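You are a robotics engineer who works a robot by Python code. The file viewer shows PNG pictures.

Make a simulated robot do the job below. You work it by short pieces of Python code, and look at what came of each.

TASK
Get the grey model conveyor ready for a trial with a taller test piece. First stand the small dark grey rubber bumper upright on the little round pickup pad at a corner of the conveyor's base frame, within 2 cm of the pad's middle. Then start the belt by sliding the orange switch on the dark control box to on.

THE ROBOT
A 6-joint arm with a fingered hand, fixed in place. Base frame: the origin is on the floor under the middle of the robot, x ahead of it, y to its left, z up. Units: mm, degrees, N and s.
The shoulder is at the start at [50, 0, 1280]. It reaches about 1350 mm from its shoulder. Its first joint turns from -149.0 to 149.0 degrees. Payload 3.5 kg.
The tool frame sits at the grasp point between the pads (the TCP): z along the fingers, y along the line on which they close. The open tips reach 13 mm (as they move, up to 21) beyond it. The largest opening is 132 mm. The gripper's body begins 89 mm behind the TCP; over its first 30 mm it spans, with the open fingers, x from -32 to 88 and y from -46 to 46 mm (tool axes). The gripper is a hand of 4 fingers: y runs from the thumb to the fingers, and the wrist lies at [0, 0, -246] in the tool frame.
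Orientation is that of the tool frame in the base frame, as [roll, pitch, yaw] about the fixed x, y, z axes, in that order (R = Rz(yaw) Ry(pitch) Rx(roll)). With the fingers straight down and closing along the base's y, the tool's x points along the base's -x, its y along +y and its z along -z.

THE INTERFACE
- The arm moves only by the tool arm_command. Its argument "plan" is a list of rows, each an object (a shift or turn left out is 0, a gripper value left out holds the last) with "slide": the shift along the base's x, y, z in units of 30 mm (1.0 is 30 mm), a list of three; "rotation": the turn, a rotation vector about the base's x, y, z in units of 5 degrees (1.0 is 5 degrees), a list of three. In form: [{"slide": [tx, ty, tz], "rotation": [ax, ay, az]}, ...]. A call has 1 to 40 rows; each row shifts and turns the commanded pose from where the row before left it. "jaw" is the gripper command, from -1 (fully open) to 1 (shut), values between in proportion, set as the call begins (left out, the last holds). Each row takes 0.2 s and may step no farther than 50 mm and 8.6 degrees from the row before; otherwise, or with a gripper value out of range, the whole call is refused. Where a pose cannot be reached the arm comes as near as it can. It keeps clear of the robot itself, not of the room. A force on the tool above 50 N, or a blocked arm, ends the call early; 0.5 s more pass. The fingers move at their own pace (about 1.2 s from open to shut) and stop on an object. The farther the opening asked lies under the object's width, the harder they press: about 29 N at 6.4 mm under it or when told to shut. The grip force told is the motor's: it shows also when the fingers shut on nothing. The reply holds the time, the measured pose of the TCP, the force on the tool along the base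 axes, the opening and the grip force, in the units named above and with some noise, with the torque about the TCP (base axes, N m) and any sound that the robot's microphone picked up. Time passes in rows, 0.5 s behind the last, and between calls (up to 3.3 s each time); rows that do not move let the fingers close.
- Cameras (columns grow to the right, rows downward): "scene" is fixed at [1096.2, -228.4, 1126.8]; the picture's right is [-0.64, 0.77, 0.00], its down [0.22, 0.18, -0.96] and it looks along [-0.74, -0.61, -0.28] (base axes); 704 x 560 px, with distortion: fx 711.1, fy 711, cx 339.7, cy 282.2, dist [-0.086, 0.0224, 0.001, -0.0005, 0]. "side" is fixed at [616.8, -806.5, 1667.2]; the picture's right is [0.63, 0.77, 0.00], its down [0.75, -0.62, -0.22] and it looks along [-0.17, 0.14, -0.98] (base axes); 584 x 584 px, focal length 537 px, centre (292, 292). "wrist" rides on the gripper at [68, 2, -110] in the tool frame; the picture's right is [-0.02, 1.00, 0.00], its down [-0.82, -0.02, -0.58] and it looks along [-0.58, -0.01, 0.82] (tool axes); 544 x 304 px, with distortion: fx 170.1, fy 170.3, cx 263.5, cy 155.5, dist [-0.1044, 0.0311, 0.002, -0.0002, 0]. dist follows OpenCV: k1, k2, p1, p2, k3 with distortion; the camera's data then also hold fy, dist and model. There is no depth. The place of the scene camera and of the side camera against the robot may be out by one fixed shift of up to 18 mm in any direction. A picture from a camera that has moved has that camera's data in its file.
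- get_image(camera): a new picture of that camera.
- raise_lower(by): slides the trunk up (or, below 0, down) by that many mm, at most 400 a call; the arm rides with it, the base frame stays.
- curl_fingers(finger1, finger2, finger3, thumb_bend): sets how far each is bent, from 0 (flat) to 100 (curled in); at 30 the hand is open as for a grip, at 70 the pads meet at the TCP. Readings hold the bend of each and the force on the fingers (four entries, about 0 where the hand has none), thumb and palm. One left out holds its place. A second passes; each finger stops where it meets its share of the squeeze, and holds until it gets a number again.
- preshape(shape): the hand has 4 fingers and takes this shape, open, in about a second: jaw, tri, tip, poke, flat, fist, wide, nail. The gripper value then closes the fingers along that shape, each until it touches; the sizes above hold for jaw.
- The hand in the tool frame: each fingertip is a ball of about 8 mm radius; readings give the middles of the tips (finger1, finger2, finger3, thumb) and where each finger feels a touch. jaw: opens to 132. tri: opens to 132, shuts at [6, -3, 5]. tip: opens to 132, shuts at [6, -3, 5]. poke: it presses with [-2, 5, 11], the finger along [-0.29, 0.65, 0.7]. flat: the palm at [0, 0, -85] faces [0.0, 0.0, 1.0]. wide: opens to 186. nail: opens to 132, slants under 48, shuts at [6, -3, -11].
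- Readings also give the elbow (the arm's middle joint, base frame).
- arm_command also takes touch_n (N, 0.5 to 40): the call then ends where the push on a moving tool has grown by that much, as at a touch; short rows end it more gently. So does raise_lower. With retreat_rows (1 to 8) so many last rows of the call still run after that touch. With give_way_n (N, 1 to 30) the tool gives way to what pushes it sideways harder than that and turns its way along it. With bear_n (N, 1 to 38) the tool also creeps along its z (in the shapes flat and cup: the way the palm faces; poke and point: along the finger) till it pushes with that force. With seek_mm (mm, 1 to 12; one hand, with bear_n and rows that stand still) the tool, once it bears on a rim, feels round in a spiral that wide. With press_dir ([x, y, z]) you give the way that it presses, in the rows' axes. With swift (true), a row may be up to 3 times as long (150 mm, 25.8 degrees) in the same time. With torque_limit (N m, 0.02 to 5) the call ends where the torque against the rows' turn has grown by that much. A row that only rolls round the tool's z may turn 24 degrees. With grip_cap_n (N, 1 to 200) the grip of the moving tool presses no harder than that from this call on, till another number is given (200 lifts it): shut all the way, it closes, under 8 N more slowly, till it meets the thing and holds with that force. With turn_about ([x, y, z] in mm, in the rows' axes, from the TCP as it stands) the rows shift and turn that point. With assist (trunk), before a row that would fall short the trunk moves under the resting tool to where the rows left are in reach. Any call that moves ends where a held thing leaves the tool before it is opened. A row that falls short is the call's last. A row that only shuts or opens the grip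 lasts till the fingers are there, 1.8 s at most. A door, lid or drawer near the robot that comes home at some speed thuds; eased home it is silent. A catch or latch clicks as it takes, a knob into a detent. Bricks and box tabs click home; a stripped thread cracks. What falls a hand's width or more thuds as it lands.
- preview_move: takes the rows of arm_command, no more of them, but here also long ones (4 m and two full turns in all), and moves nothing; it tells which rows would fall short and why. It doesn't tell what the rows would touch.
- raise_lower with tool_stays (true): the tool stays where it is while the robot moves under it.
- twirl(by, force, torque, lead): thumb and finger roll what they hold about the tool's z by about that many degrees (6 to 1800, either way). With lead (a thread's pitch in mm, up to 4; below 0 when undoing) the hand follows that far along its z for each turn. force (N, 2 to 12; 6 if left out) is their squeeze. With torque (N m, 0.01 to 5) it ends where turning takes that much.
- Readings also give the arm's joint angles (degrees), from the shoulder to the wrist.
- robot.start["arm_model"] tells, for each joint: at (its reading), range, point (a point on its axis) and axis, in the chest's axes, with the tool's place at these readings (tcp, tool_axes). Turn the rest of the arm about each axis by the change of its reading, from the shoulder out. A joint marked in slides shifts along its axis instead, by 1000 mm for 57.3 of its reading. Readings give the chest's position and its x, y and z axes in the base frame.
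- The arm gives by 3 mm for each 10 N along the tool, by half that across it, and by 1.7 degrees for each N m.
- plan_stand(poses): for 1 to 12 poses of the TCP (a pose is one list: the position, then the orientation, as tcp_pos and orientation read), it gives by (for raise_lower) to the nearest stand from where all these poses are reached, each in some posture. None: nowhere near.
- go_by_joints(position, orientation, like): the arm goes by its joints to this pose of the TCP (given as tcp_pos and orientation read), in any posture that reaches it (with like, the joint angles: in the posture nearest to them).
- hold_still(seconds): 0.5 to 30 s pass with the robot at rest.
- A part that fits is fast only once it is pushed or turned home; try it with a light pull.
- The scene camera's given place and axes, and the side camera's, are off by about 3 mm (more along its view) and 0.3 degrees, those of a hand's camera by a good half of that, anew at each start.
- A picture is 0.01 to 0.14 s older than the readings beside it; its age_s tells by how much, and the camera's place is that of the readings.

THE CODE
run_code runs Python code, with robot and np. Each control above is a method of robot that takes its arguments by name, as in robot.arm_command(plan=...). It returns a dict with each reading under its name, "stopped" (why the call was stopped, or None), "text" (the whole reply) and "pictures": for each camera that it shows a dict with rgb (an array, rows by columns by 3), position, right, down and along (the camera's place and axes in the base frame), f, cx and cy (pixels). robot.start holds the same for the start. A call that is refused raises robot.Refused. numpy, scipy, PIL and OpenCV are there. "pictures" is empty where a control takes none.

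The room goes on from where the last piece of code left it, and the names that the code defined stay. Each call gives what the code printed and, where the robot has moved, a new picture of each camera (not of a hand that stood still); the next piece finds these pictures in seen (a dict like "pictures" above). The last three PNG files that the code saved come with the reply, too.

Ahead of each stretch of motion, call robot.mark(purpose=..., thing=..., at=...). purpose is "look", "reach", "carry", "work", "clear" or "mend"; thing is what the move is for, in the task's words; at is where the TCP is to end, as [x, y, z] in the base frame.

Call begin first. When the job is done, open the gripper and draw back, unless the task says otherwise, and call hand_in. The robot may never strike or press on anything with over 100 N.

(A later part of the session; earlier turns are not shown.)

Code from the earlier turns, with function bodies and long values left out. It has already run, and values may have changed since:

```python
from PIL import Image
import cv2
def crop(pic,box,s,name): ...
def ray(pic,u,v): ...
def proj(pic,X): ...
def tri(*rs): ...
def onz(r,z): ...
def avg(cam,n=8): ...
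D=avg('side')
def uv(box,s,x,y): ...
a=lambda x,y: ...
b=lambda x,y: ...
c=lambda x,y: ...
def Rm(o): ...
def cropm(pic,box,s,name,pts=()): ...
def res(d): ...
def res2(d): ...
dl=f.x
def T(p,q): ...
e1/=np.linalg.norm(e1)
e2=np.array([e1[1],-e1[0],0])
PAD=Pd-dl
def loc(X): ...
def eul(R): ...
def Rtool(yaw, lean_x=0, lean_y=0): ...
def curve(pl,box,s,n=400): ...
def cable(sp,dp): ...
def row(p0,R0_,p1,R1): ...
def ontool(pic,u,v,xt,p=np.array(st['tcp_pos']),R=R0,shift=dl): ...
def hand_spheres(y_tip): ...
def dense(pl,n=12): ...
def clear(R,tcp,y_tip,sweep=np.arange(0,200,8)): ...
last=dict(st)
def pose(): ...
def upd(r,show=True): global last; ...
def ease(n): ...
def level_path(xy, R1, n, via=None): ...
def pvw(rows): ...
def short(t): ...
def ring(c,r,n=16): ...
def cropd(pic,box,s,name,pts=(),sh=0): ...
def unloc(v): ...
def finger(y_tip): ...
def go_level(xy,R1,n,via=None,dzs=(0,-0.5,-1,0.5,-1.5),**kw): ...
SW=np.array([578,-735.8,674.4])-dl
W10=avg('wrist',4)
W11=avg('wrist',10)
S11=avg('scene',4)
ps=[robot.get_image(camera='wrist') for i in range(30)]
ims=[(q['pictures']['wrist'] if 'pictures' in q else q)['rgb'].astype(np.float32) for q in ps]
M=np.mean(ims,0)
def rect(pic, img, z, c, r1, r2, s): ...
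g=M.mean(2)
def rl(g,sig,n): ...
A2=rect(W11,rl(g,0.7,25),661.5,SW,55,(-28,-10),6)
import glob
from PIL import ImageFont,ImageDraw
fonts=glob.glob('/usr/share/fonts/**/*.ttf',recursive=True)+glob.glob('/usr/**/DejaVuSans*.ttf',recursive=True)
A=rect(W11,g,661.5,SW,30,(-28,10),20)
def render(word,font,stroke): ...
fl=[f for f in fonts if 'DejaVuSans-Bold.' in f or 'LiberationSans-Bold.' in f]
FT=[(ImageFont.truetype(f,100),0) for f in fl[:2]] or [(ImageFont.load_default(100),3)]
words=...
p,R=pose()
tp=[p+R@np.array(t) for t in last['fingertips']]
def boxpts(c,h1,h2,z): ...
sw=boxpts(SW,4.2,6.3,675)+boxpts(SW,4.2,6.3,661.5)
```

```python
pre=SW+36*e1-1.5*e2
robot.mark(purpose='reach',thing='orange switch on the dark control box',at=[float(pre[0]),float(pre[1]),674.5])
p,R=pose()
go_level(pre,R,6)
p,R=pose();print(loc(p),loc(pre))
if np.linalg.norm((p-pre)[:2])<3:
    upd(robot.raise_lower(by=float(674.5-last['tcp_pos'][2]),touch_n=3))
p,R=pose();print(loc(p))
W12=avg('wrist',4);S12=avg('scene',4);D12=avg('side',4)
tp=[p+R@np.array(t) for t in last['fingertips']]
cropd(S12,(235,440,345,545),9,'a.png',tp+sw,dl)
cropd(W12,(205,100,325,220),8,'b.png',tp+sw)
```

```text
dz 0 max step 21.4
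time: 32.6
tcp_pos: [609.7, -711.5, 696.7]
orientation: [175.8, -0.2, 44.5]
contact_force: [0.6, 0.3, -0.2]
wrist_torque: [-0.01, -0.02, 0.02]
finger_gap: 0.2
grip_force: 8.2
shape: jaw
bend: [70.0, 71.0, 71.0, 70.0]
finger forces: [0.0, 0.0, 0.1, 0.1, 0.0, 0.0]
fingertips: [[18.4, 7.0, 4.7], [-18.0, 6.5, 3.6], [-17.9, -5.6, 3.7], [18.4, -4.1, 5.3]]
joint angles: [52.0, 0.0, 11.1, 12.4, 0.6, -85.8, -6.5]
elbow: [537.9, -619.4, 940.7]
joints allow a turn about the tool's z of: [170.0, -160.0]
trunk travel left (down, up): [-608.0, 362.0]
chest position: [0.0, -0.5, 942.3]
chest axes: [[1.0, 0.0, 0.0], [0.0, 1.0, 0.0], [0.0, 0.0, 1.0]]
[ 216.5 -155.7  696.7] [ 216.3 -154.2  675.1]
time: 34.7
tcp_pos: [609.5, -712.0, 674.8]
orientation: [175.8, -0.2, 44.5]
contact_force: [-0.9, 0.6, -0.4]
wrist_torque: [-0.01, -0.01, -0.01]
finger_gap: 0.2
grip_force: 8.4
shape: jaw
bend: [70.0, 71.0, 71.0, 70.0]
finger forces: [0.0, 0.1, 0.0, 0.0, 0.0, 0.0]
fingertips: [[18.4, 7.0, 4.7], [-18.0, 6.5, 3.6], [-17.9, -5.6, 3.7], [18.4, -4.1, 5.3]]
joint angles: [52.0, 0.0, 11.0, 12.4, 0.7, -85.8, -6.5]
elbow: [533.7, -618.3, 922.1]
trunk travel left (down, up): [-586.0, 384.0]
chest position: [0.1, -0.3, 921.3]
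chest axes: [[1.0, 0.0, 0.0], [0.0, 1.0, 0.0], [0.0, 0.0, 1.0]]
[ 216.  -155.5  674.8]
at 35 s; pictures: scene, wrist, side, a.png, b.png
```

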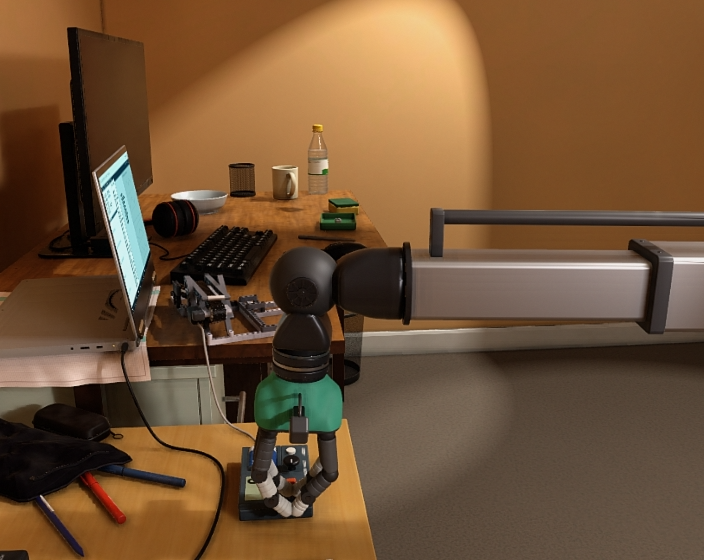

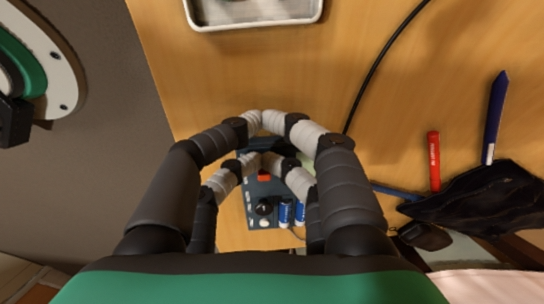

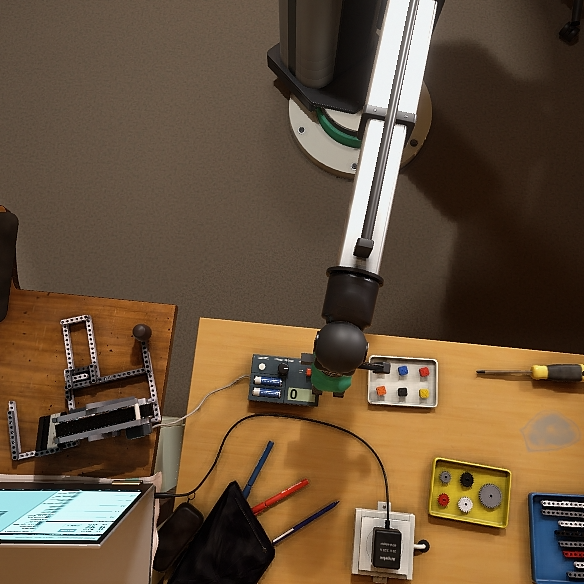

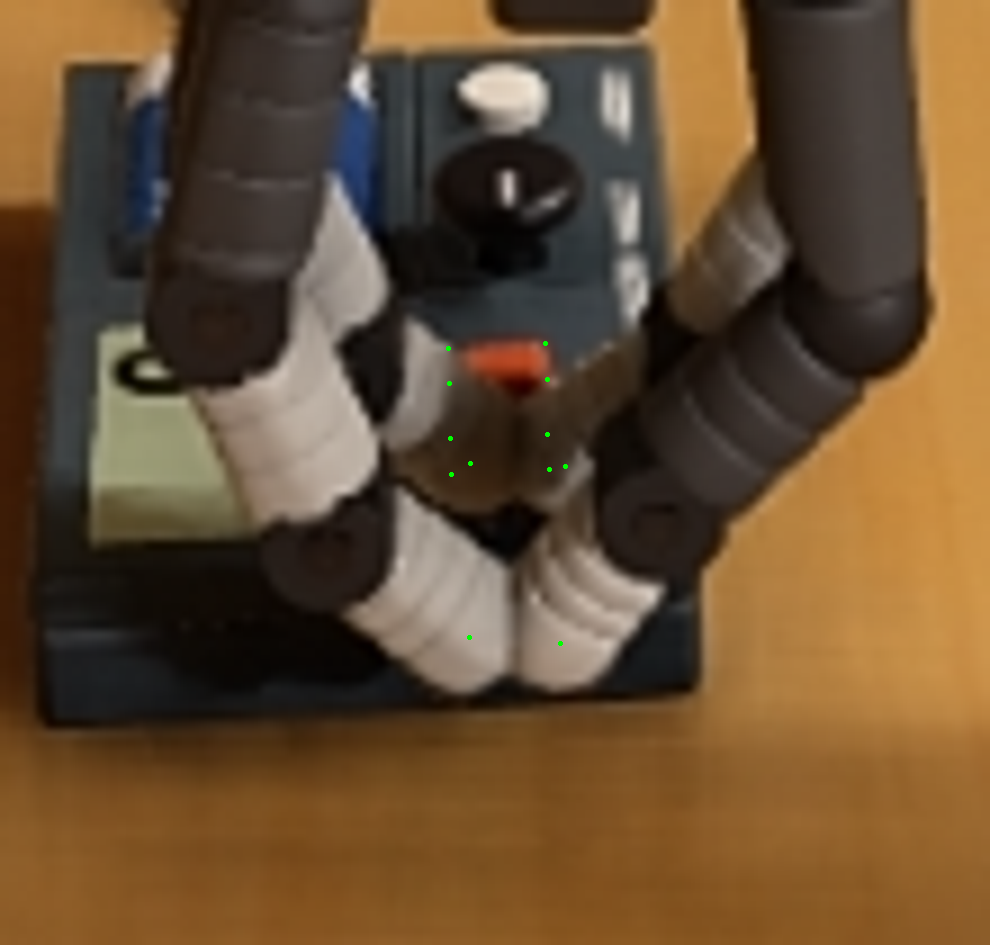

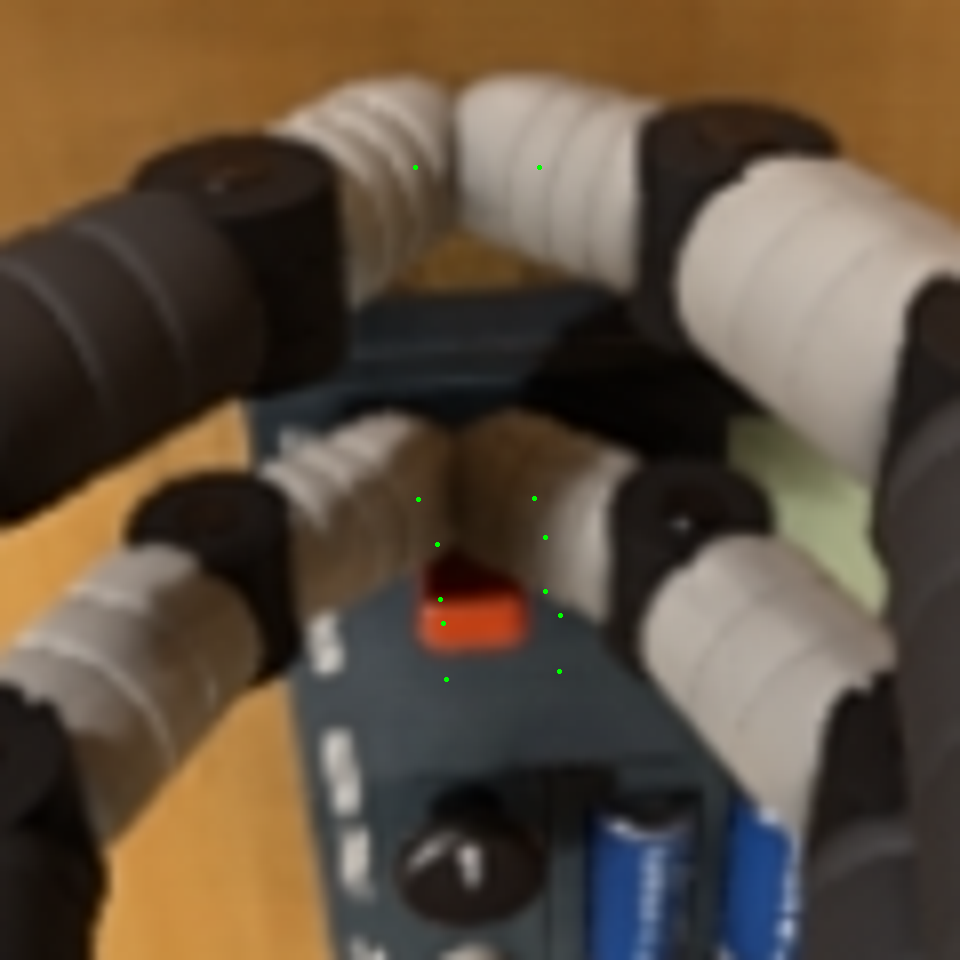

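```python
p,R=pose()
end=p-19.5*e1+1.2*e2
rows=[{'slide':list(map(float,(-1.5*e1+(0.4*e2 if i<3 else 0))/30))} for i in range(13)]
print(pvw(rows))
robot.mark(purpose='work',thing='orange switch on the dark control box',at=[float(x) for x in end])
upd(robot.arm_command(plan=rows,touch_n=6))
p,R=pose();print(loc(p))
W13=avg('wrist',4);S13=avg('scene',4)
tp=[p+R@np.array(t) for t in last['fingertips']]
cropd(S13,(235,430,345,535),9,'a.png',sw,dl)
cropd(W13,(205,100,325,220),8,'b.png',sw)
```

```text
every row is in reach
time: 37.8
tcp_pos: [599.0, -727.1, 675.1]
orientation: [175.8, -0.3, 44.5]
contact_force: [0.5, 0.4, 0.3]
wrist_torque: [0.04, -0.01, -0.01]
finger_gap: 0.2
grip_force: 8.1
shape: jaw
bend: [70.0, 71.0, 71.0, 70.0]
finger forces: [0.1, 0.0, 0.0, 0.0, 0.0, 0.0]
fingertips: [[18.4, 7.0, 4.7], [-18.0, 6.5, 3.6], [-17.9, -5.6, 3.7], [18.4, -4.1, 5.3]]
joint angles: [53.2, 0.0, 11.2, 12.5, 0.8, -85.9, -7.7]
elbow: [525.3, -633.0, 920.9]
joints allow a turn about the tool's z of: [180.0, -160.0]
trunk travel left (down, up): [-586.0, 384.0]
chest position: [0.1, -0.3, 921.4]
chest axes: [[1.0, 0.0, 0.0], [0.0, 1.0, 0.0], [0.0, 0.0, 1.0]]
heard: click
[ 197.9 -152.2  675.1]
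at 38 s; pictures: scene, wrist, side, a.png, b.png
```

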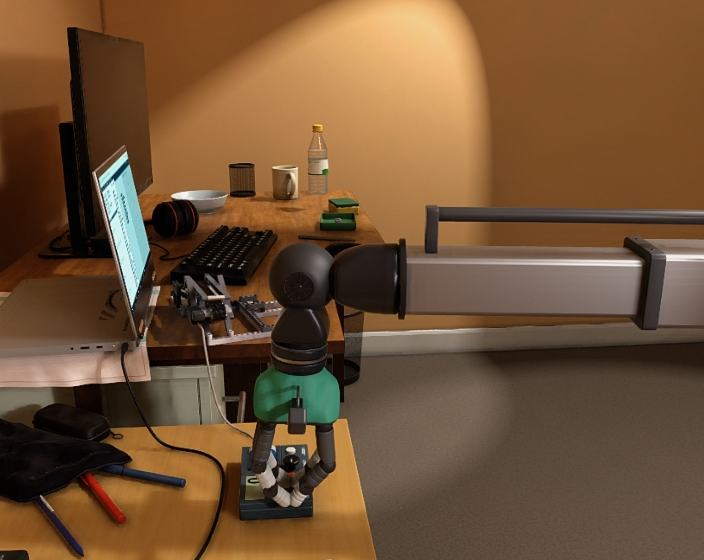

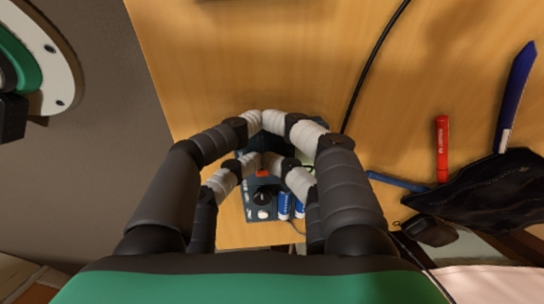

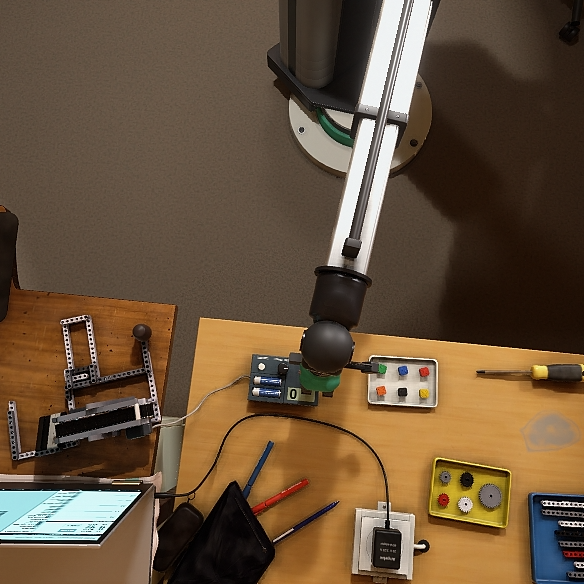

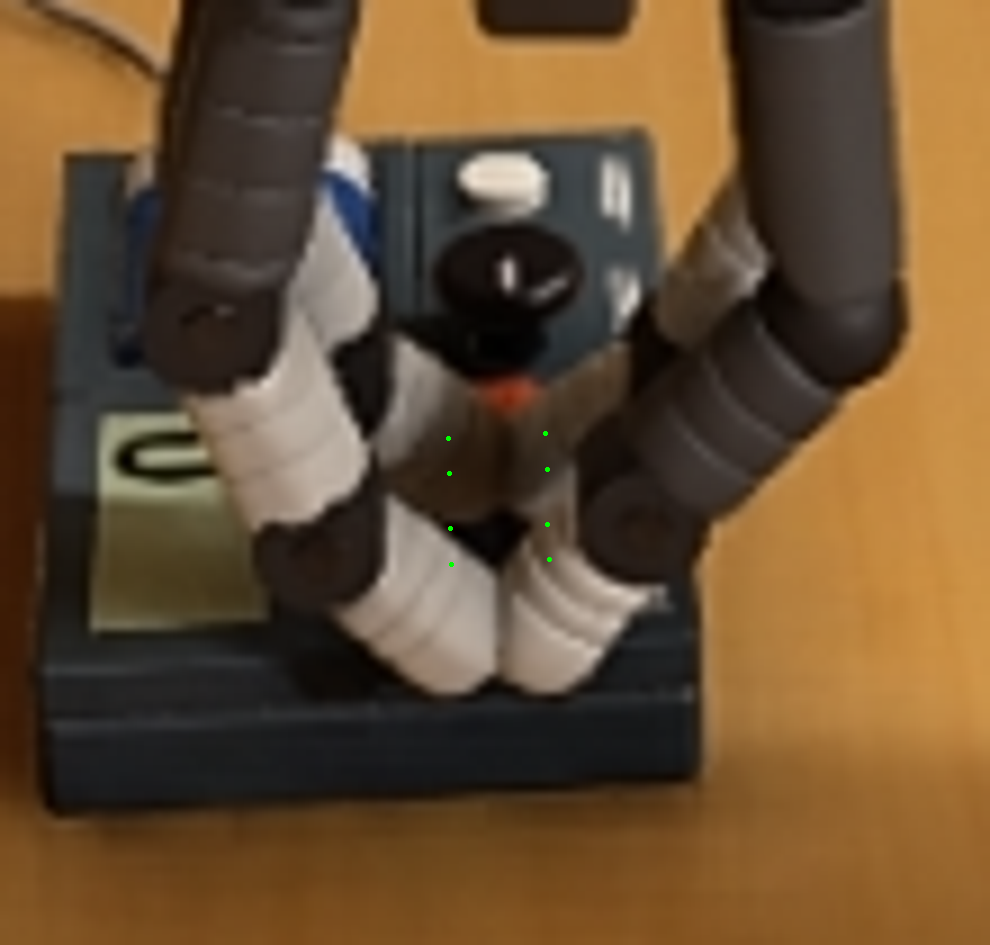

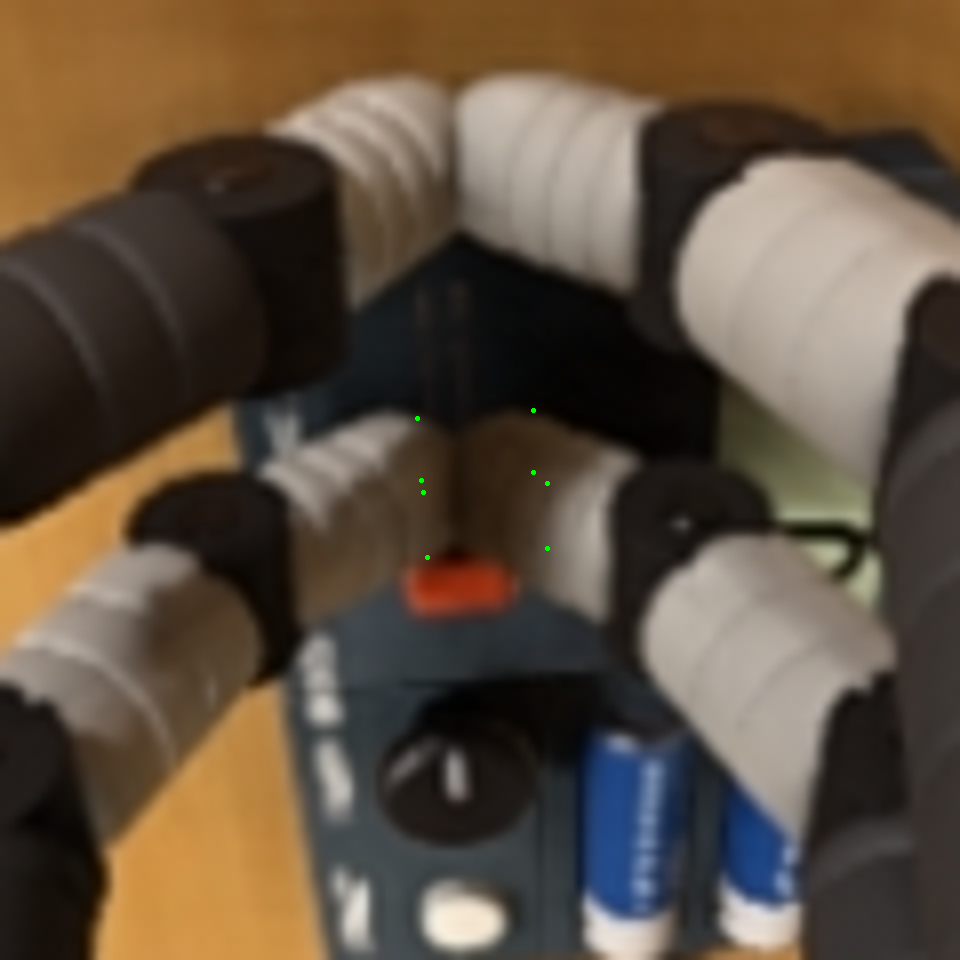

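```python
D13=avg('side',4)
def cmp(ps,box,s,name,gam=0.6):
    ims=[q['rgb'][box[1]:box[3],box[0]:box[2]].astype(float) for q in ps]
    d=np.abs(ims[-1]-ims[-2])*5
    im=np.vstack([(x/255)**gam*255 for x in ims]+[d]).clip(0,255).astype(np.uint8)
    Image.fromarray(im).resize((im.shape[1]*s,im.shape[0]*s),Image.BICUBIC).save(name)
cmp([D,D12,D13],(30,392,170,447),6,'a.png')
cmp([S12,S13],(165,268,245,333),7,'b.png')
```

```text
at 41 s; pictures: a.png, b.png
```

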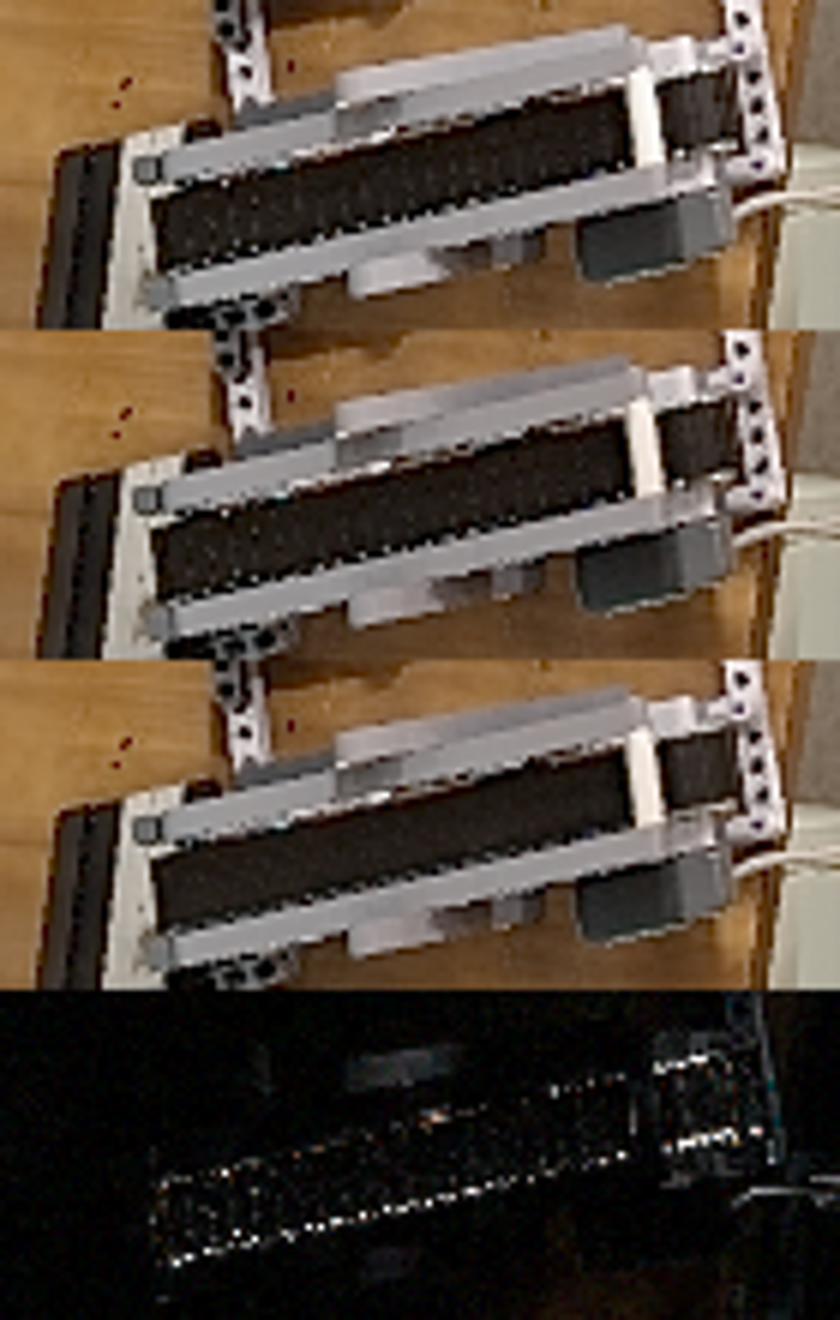

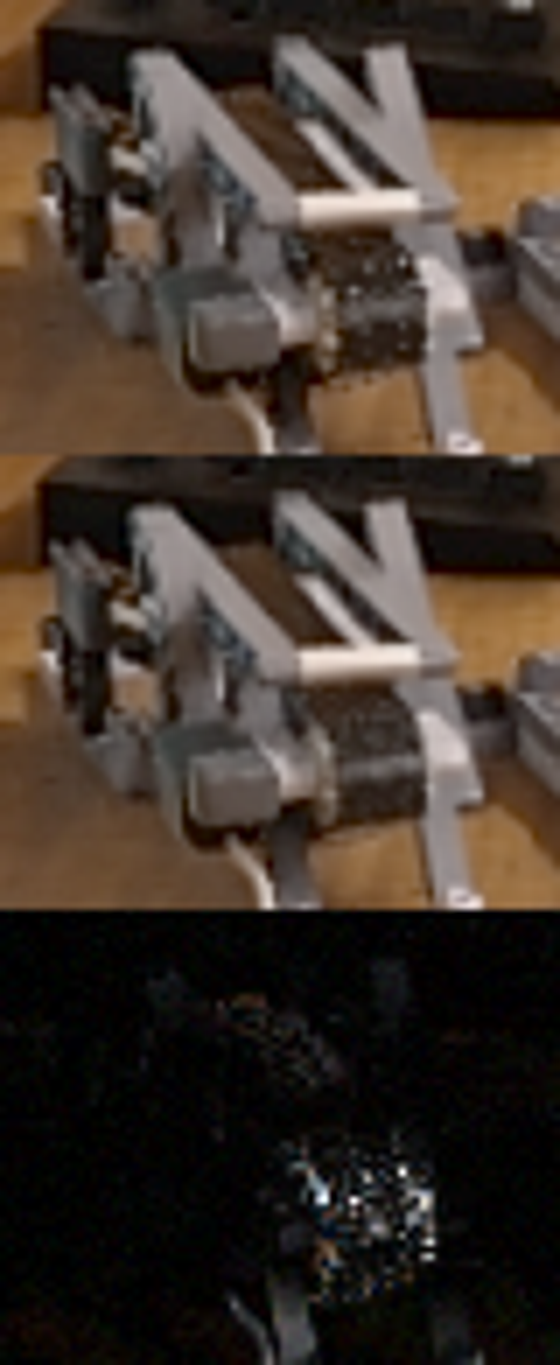

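```python
p,R=pose()
endp=p+np.r_[-100*e2[:2]+30*e1[:2],150]
robot.mark(purpose='clear',thing='orange switch on the dark control box',at=[float(x) for x in endp])
upd(robot.raise_lower(by=150))
p,R=pose()
go_level(endp,R,7,jaw=-1)
Df=avg('side',1);Sf=avg('scene',1);Wf=avg('wrist',3)
cropd(Sf,(225,280,345,530),4,'a.png',[],dl)
cropd(Df,(100,300,340,470),5,'b.png',ring(PAD,20),dl)
cmp([D13,Df],(30,392,170,447),6,'c.png')
```

```text
time: 42.9
tcp_pos: [597.3, -726.1, 825.5]
orientation: [175.8, -0.2, 44.5]
contact_force: [0.7, 0.4, 0.8]
wrist_torque: [0.01, 0.02, 0.01]
finger_gap: 0.2
grip_force: 8.1
shape: jaw
bend: [70.0, 71.0, 71.0, 70.0]
finger forces: [0.0, 0.0, 0.0, 0.0, 0.0, 0.0]
fingertips: [[18.4, 7.0, 4.7], [-18.0, 6.5, 3.6], [-17.9, -5.6, 3.7], [18.4, -4.1, 5.3]]
joint angles: [53.2, 0.0, 11.2, 12.5, 0.7, -85.9, -7.7]
elbow: [525.5, -636.2, 1071.3]
trunk travel left (down, up): [-736.0, 234.0]
chest position: [-0.6, 0.1, 1071.8]
chest axes: [[1.0, 0.0, 0.0], [0.0, 1.0, 0.0], [0.0, 0.0, 1.0]]
dz 0 max step 19.4
time: 44.9
tcp_pos: [552.6, -636.3, 824.7]
orientation: [175.8, -0.2, 44.5]
contact_force: [-0.1, 0.6, 0.4]
wrist_torque: [0.01, 0.0, -0.02]
finger_gap: 131.3
grip_force: 0.0
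shape: jaw
bend: [30.0, 30.0, 30.0, 30.0]
finger forces: [0.0, 0.0, 0.0, 0.1, 0.0, 0.0]
fingertips: [[17.9, 74.0, 5.6], [-18.9, 73.7, 6.2], [-18.5, -74.6, 5.2], [18.6, -74.0, 4.8]]
joint angles: [52.0, 0.0, 8.3, 9.6, 0.7, -85.8, -6.5]
elbow: [476.0, -544.4, 1071.5]
joints allow a turn about the tool's z of: [170.0, -160.0]
trunk travel left (down, up): [-736.0, 234.0]
chest position: [-0.6, 0.1, 1071.9]
chest axes: [[1.0, 0.0, 0.0], [0.0, 1.0, 0.0], [0.0, 0.0, 1.0]]
at 45 s; pictures: scene, wrist, side, a.png, b.png, c.png
```

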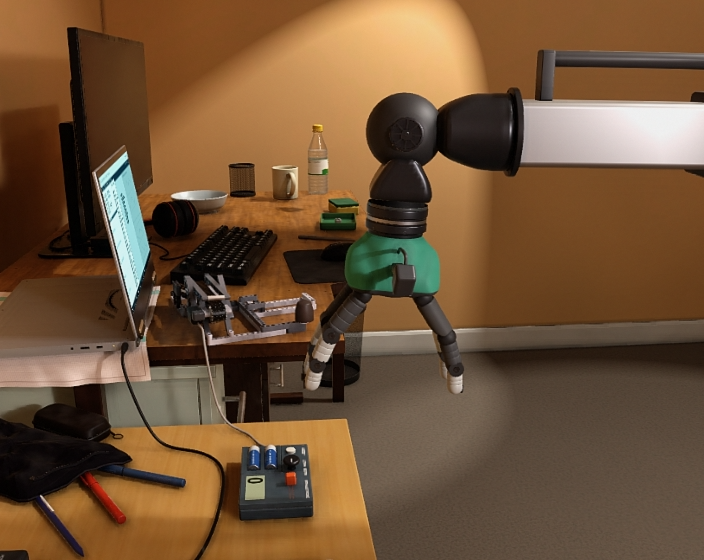

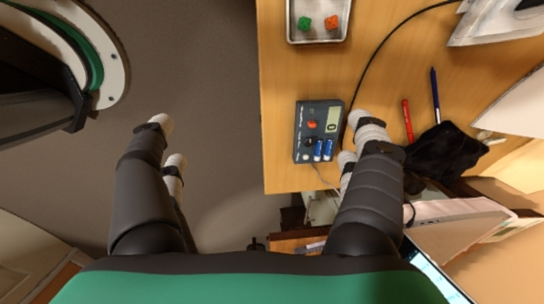

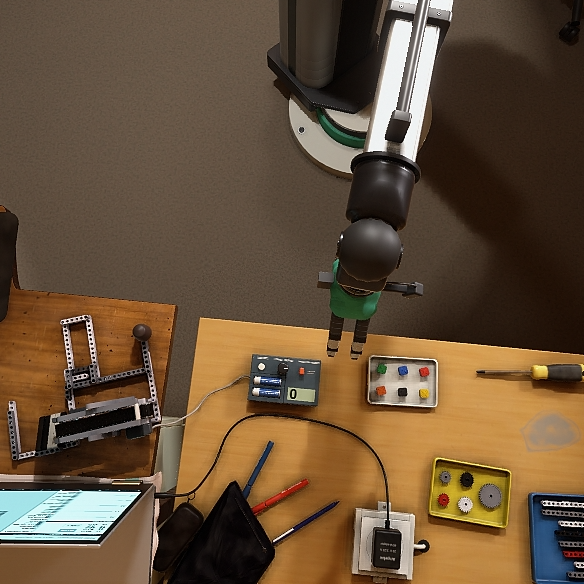

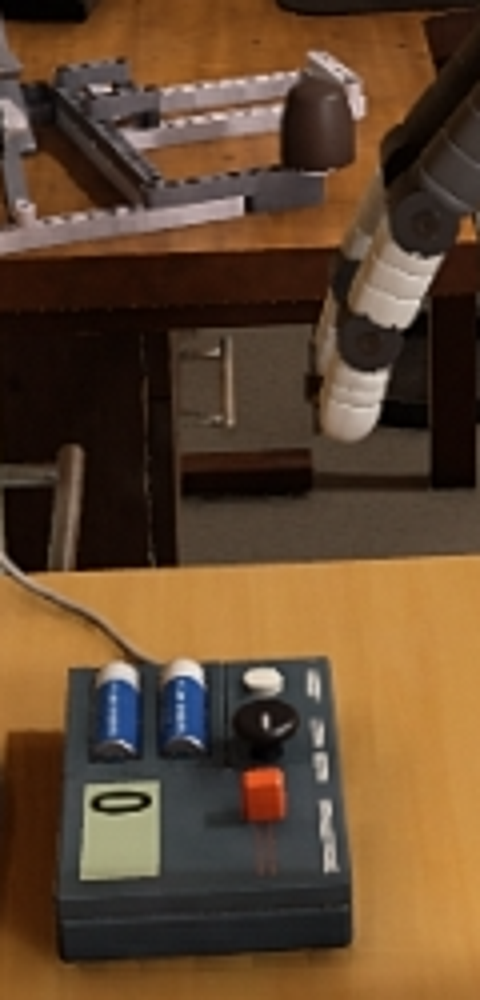

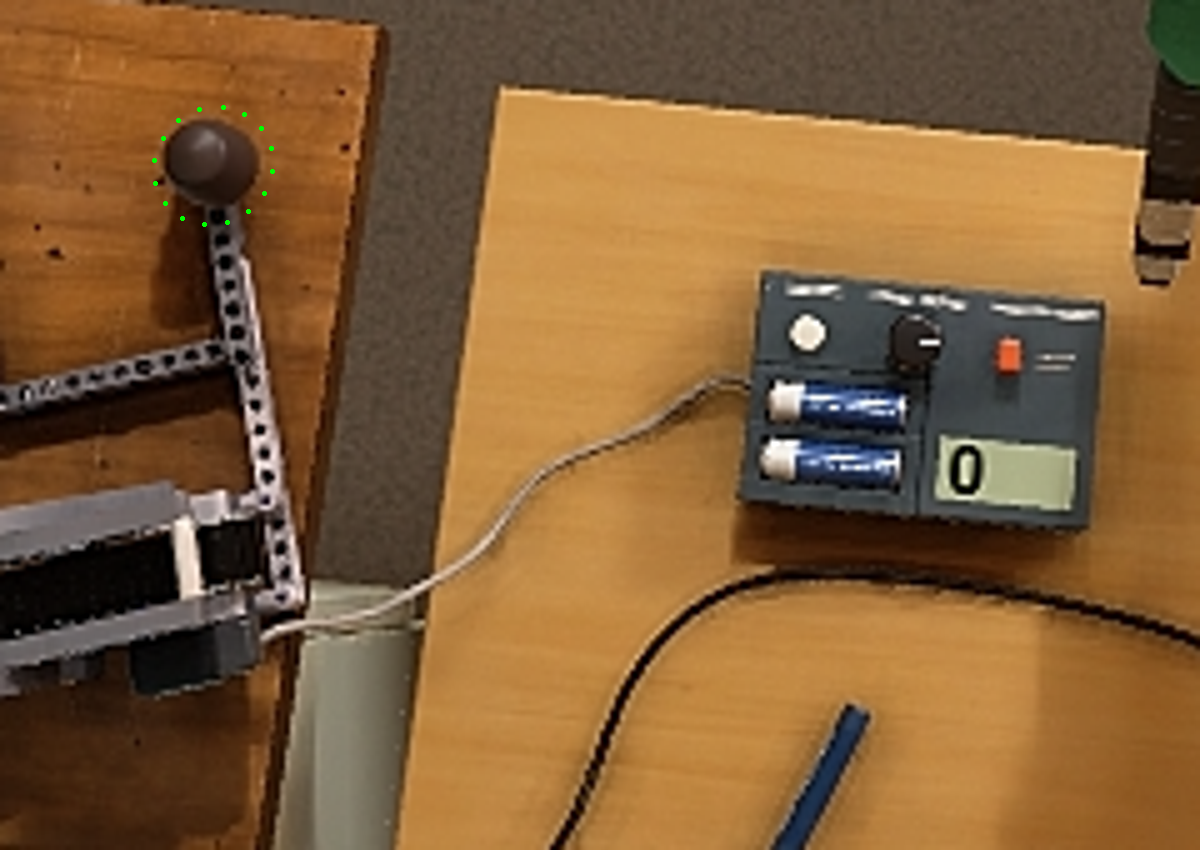

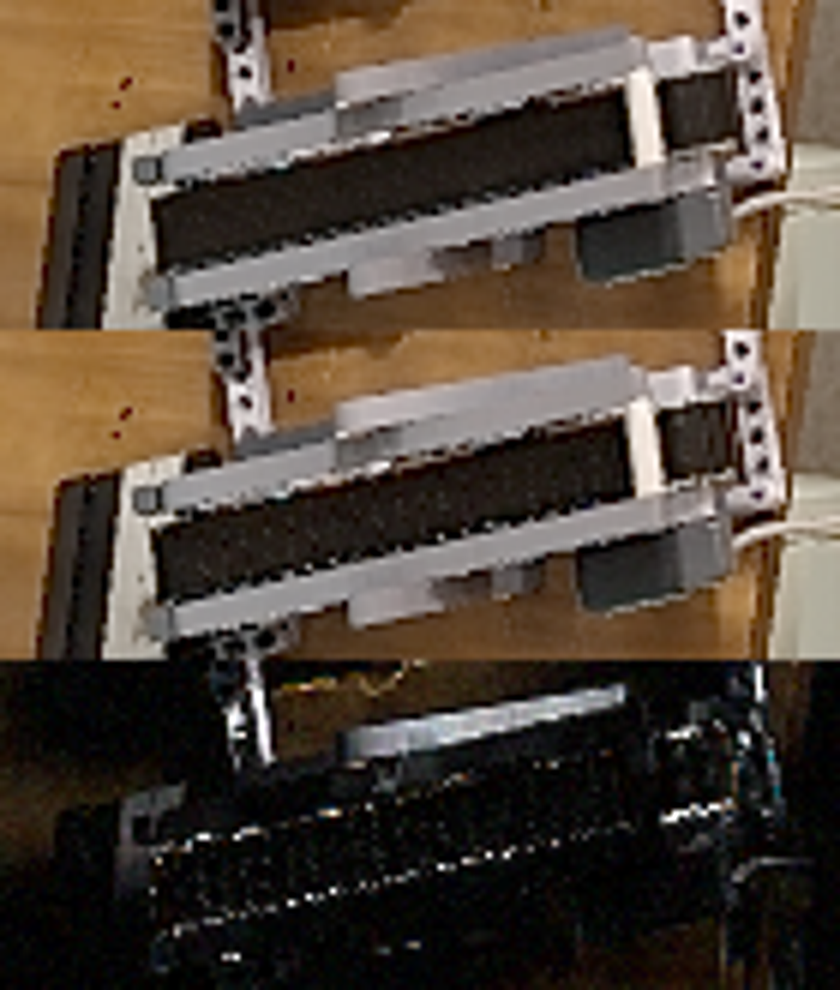

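```python
fr=[avg('scene',1) for i in range(5)]
def dd(a_,b_,box): return float(np.abs(a_['rgb'][box[1]:box[3],box[0]:box[2]].astype(float)-b_['rgb'][box[1]:box[3],box[0]:box[2]]).mean().round(2))
print('belt end',[dd(fr[i],fr[i+1],(211,303,226,321)) for i in range(4)])
print('static motor',[dd(fr[i],fr[i+1],(188,303,203,321)) for i in range(4)])
X,e=tri(ray(Sf,*uv((225,280),4,317,93)),ray(Df,*uv((100,300),5,197,151)))
print('bumper top - pad',(X-dl-PAD).round(1),e)
```

```text
belt end [17.67, 12.75, 24.65, 24.5]
static motor [0.81, 0.91, 0.95, 0.83]
bumper top - pad [ 0.4  1.9 26.6] [0.09225847504819625, 0.09225847504819673]
at 48 s; pictures: none, as the robot has not moved
```

Request:
hand_in()

```text
Handed in.
```

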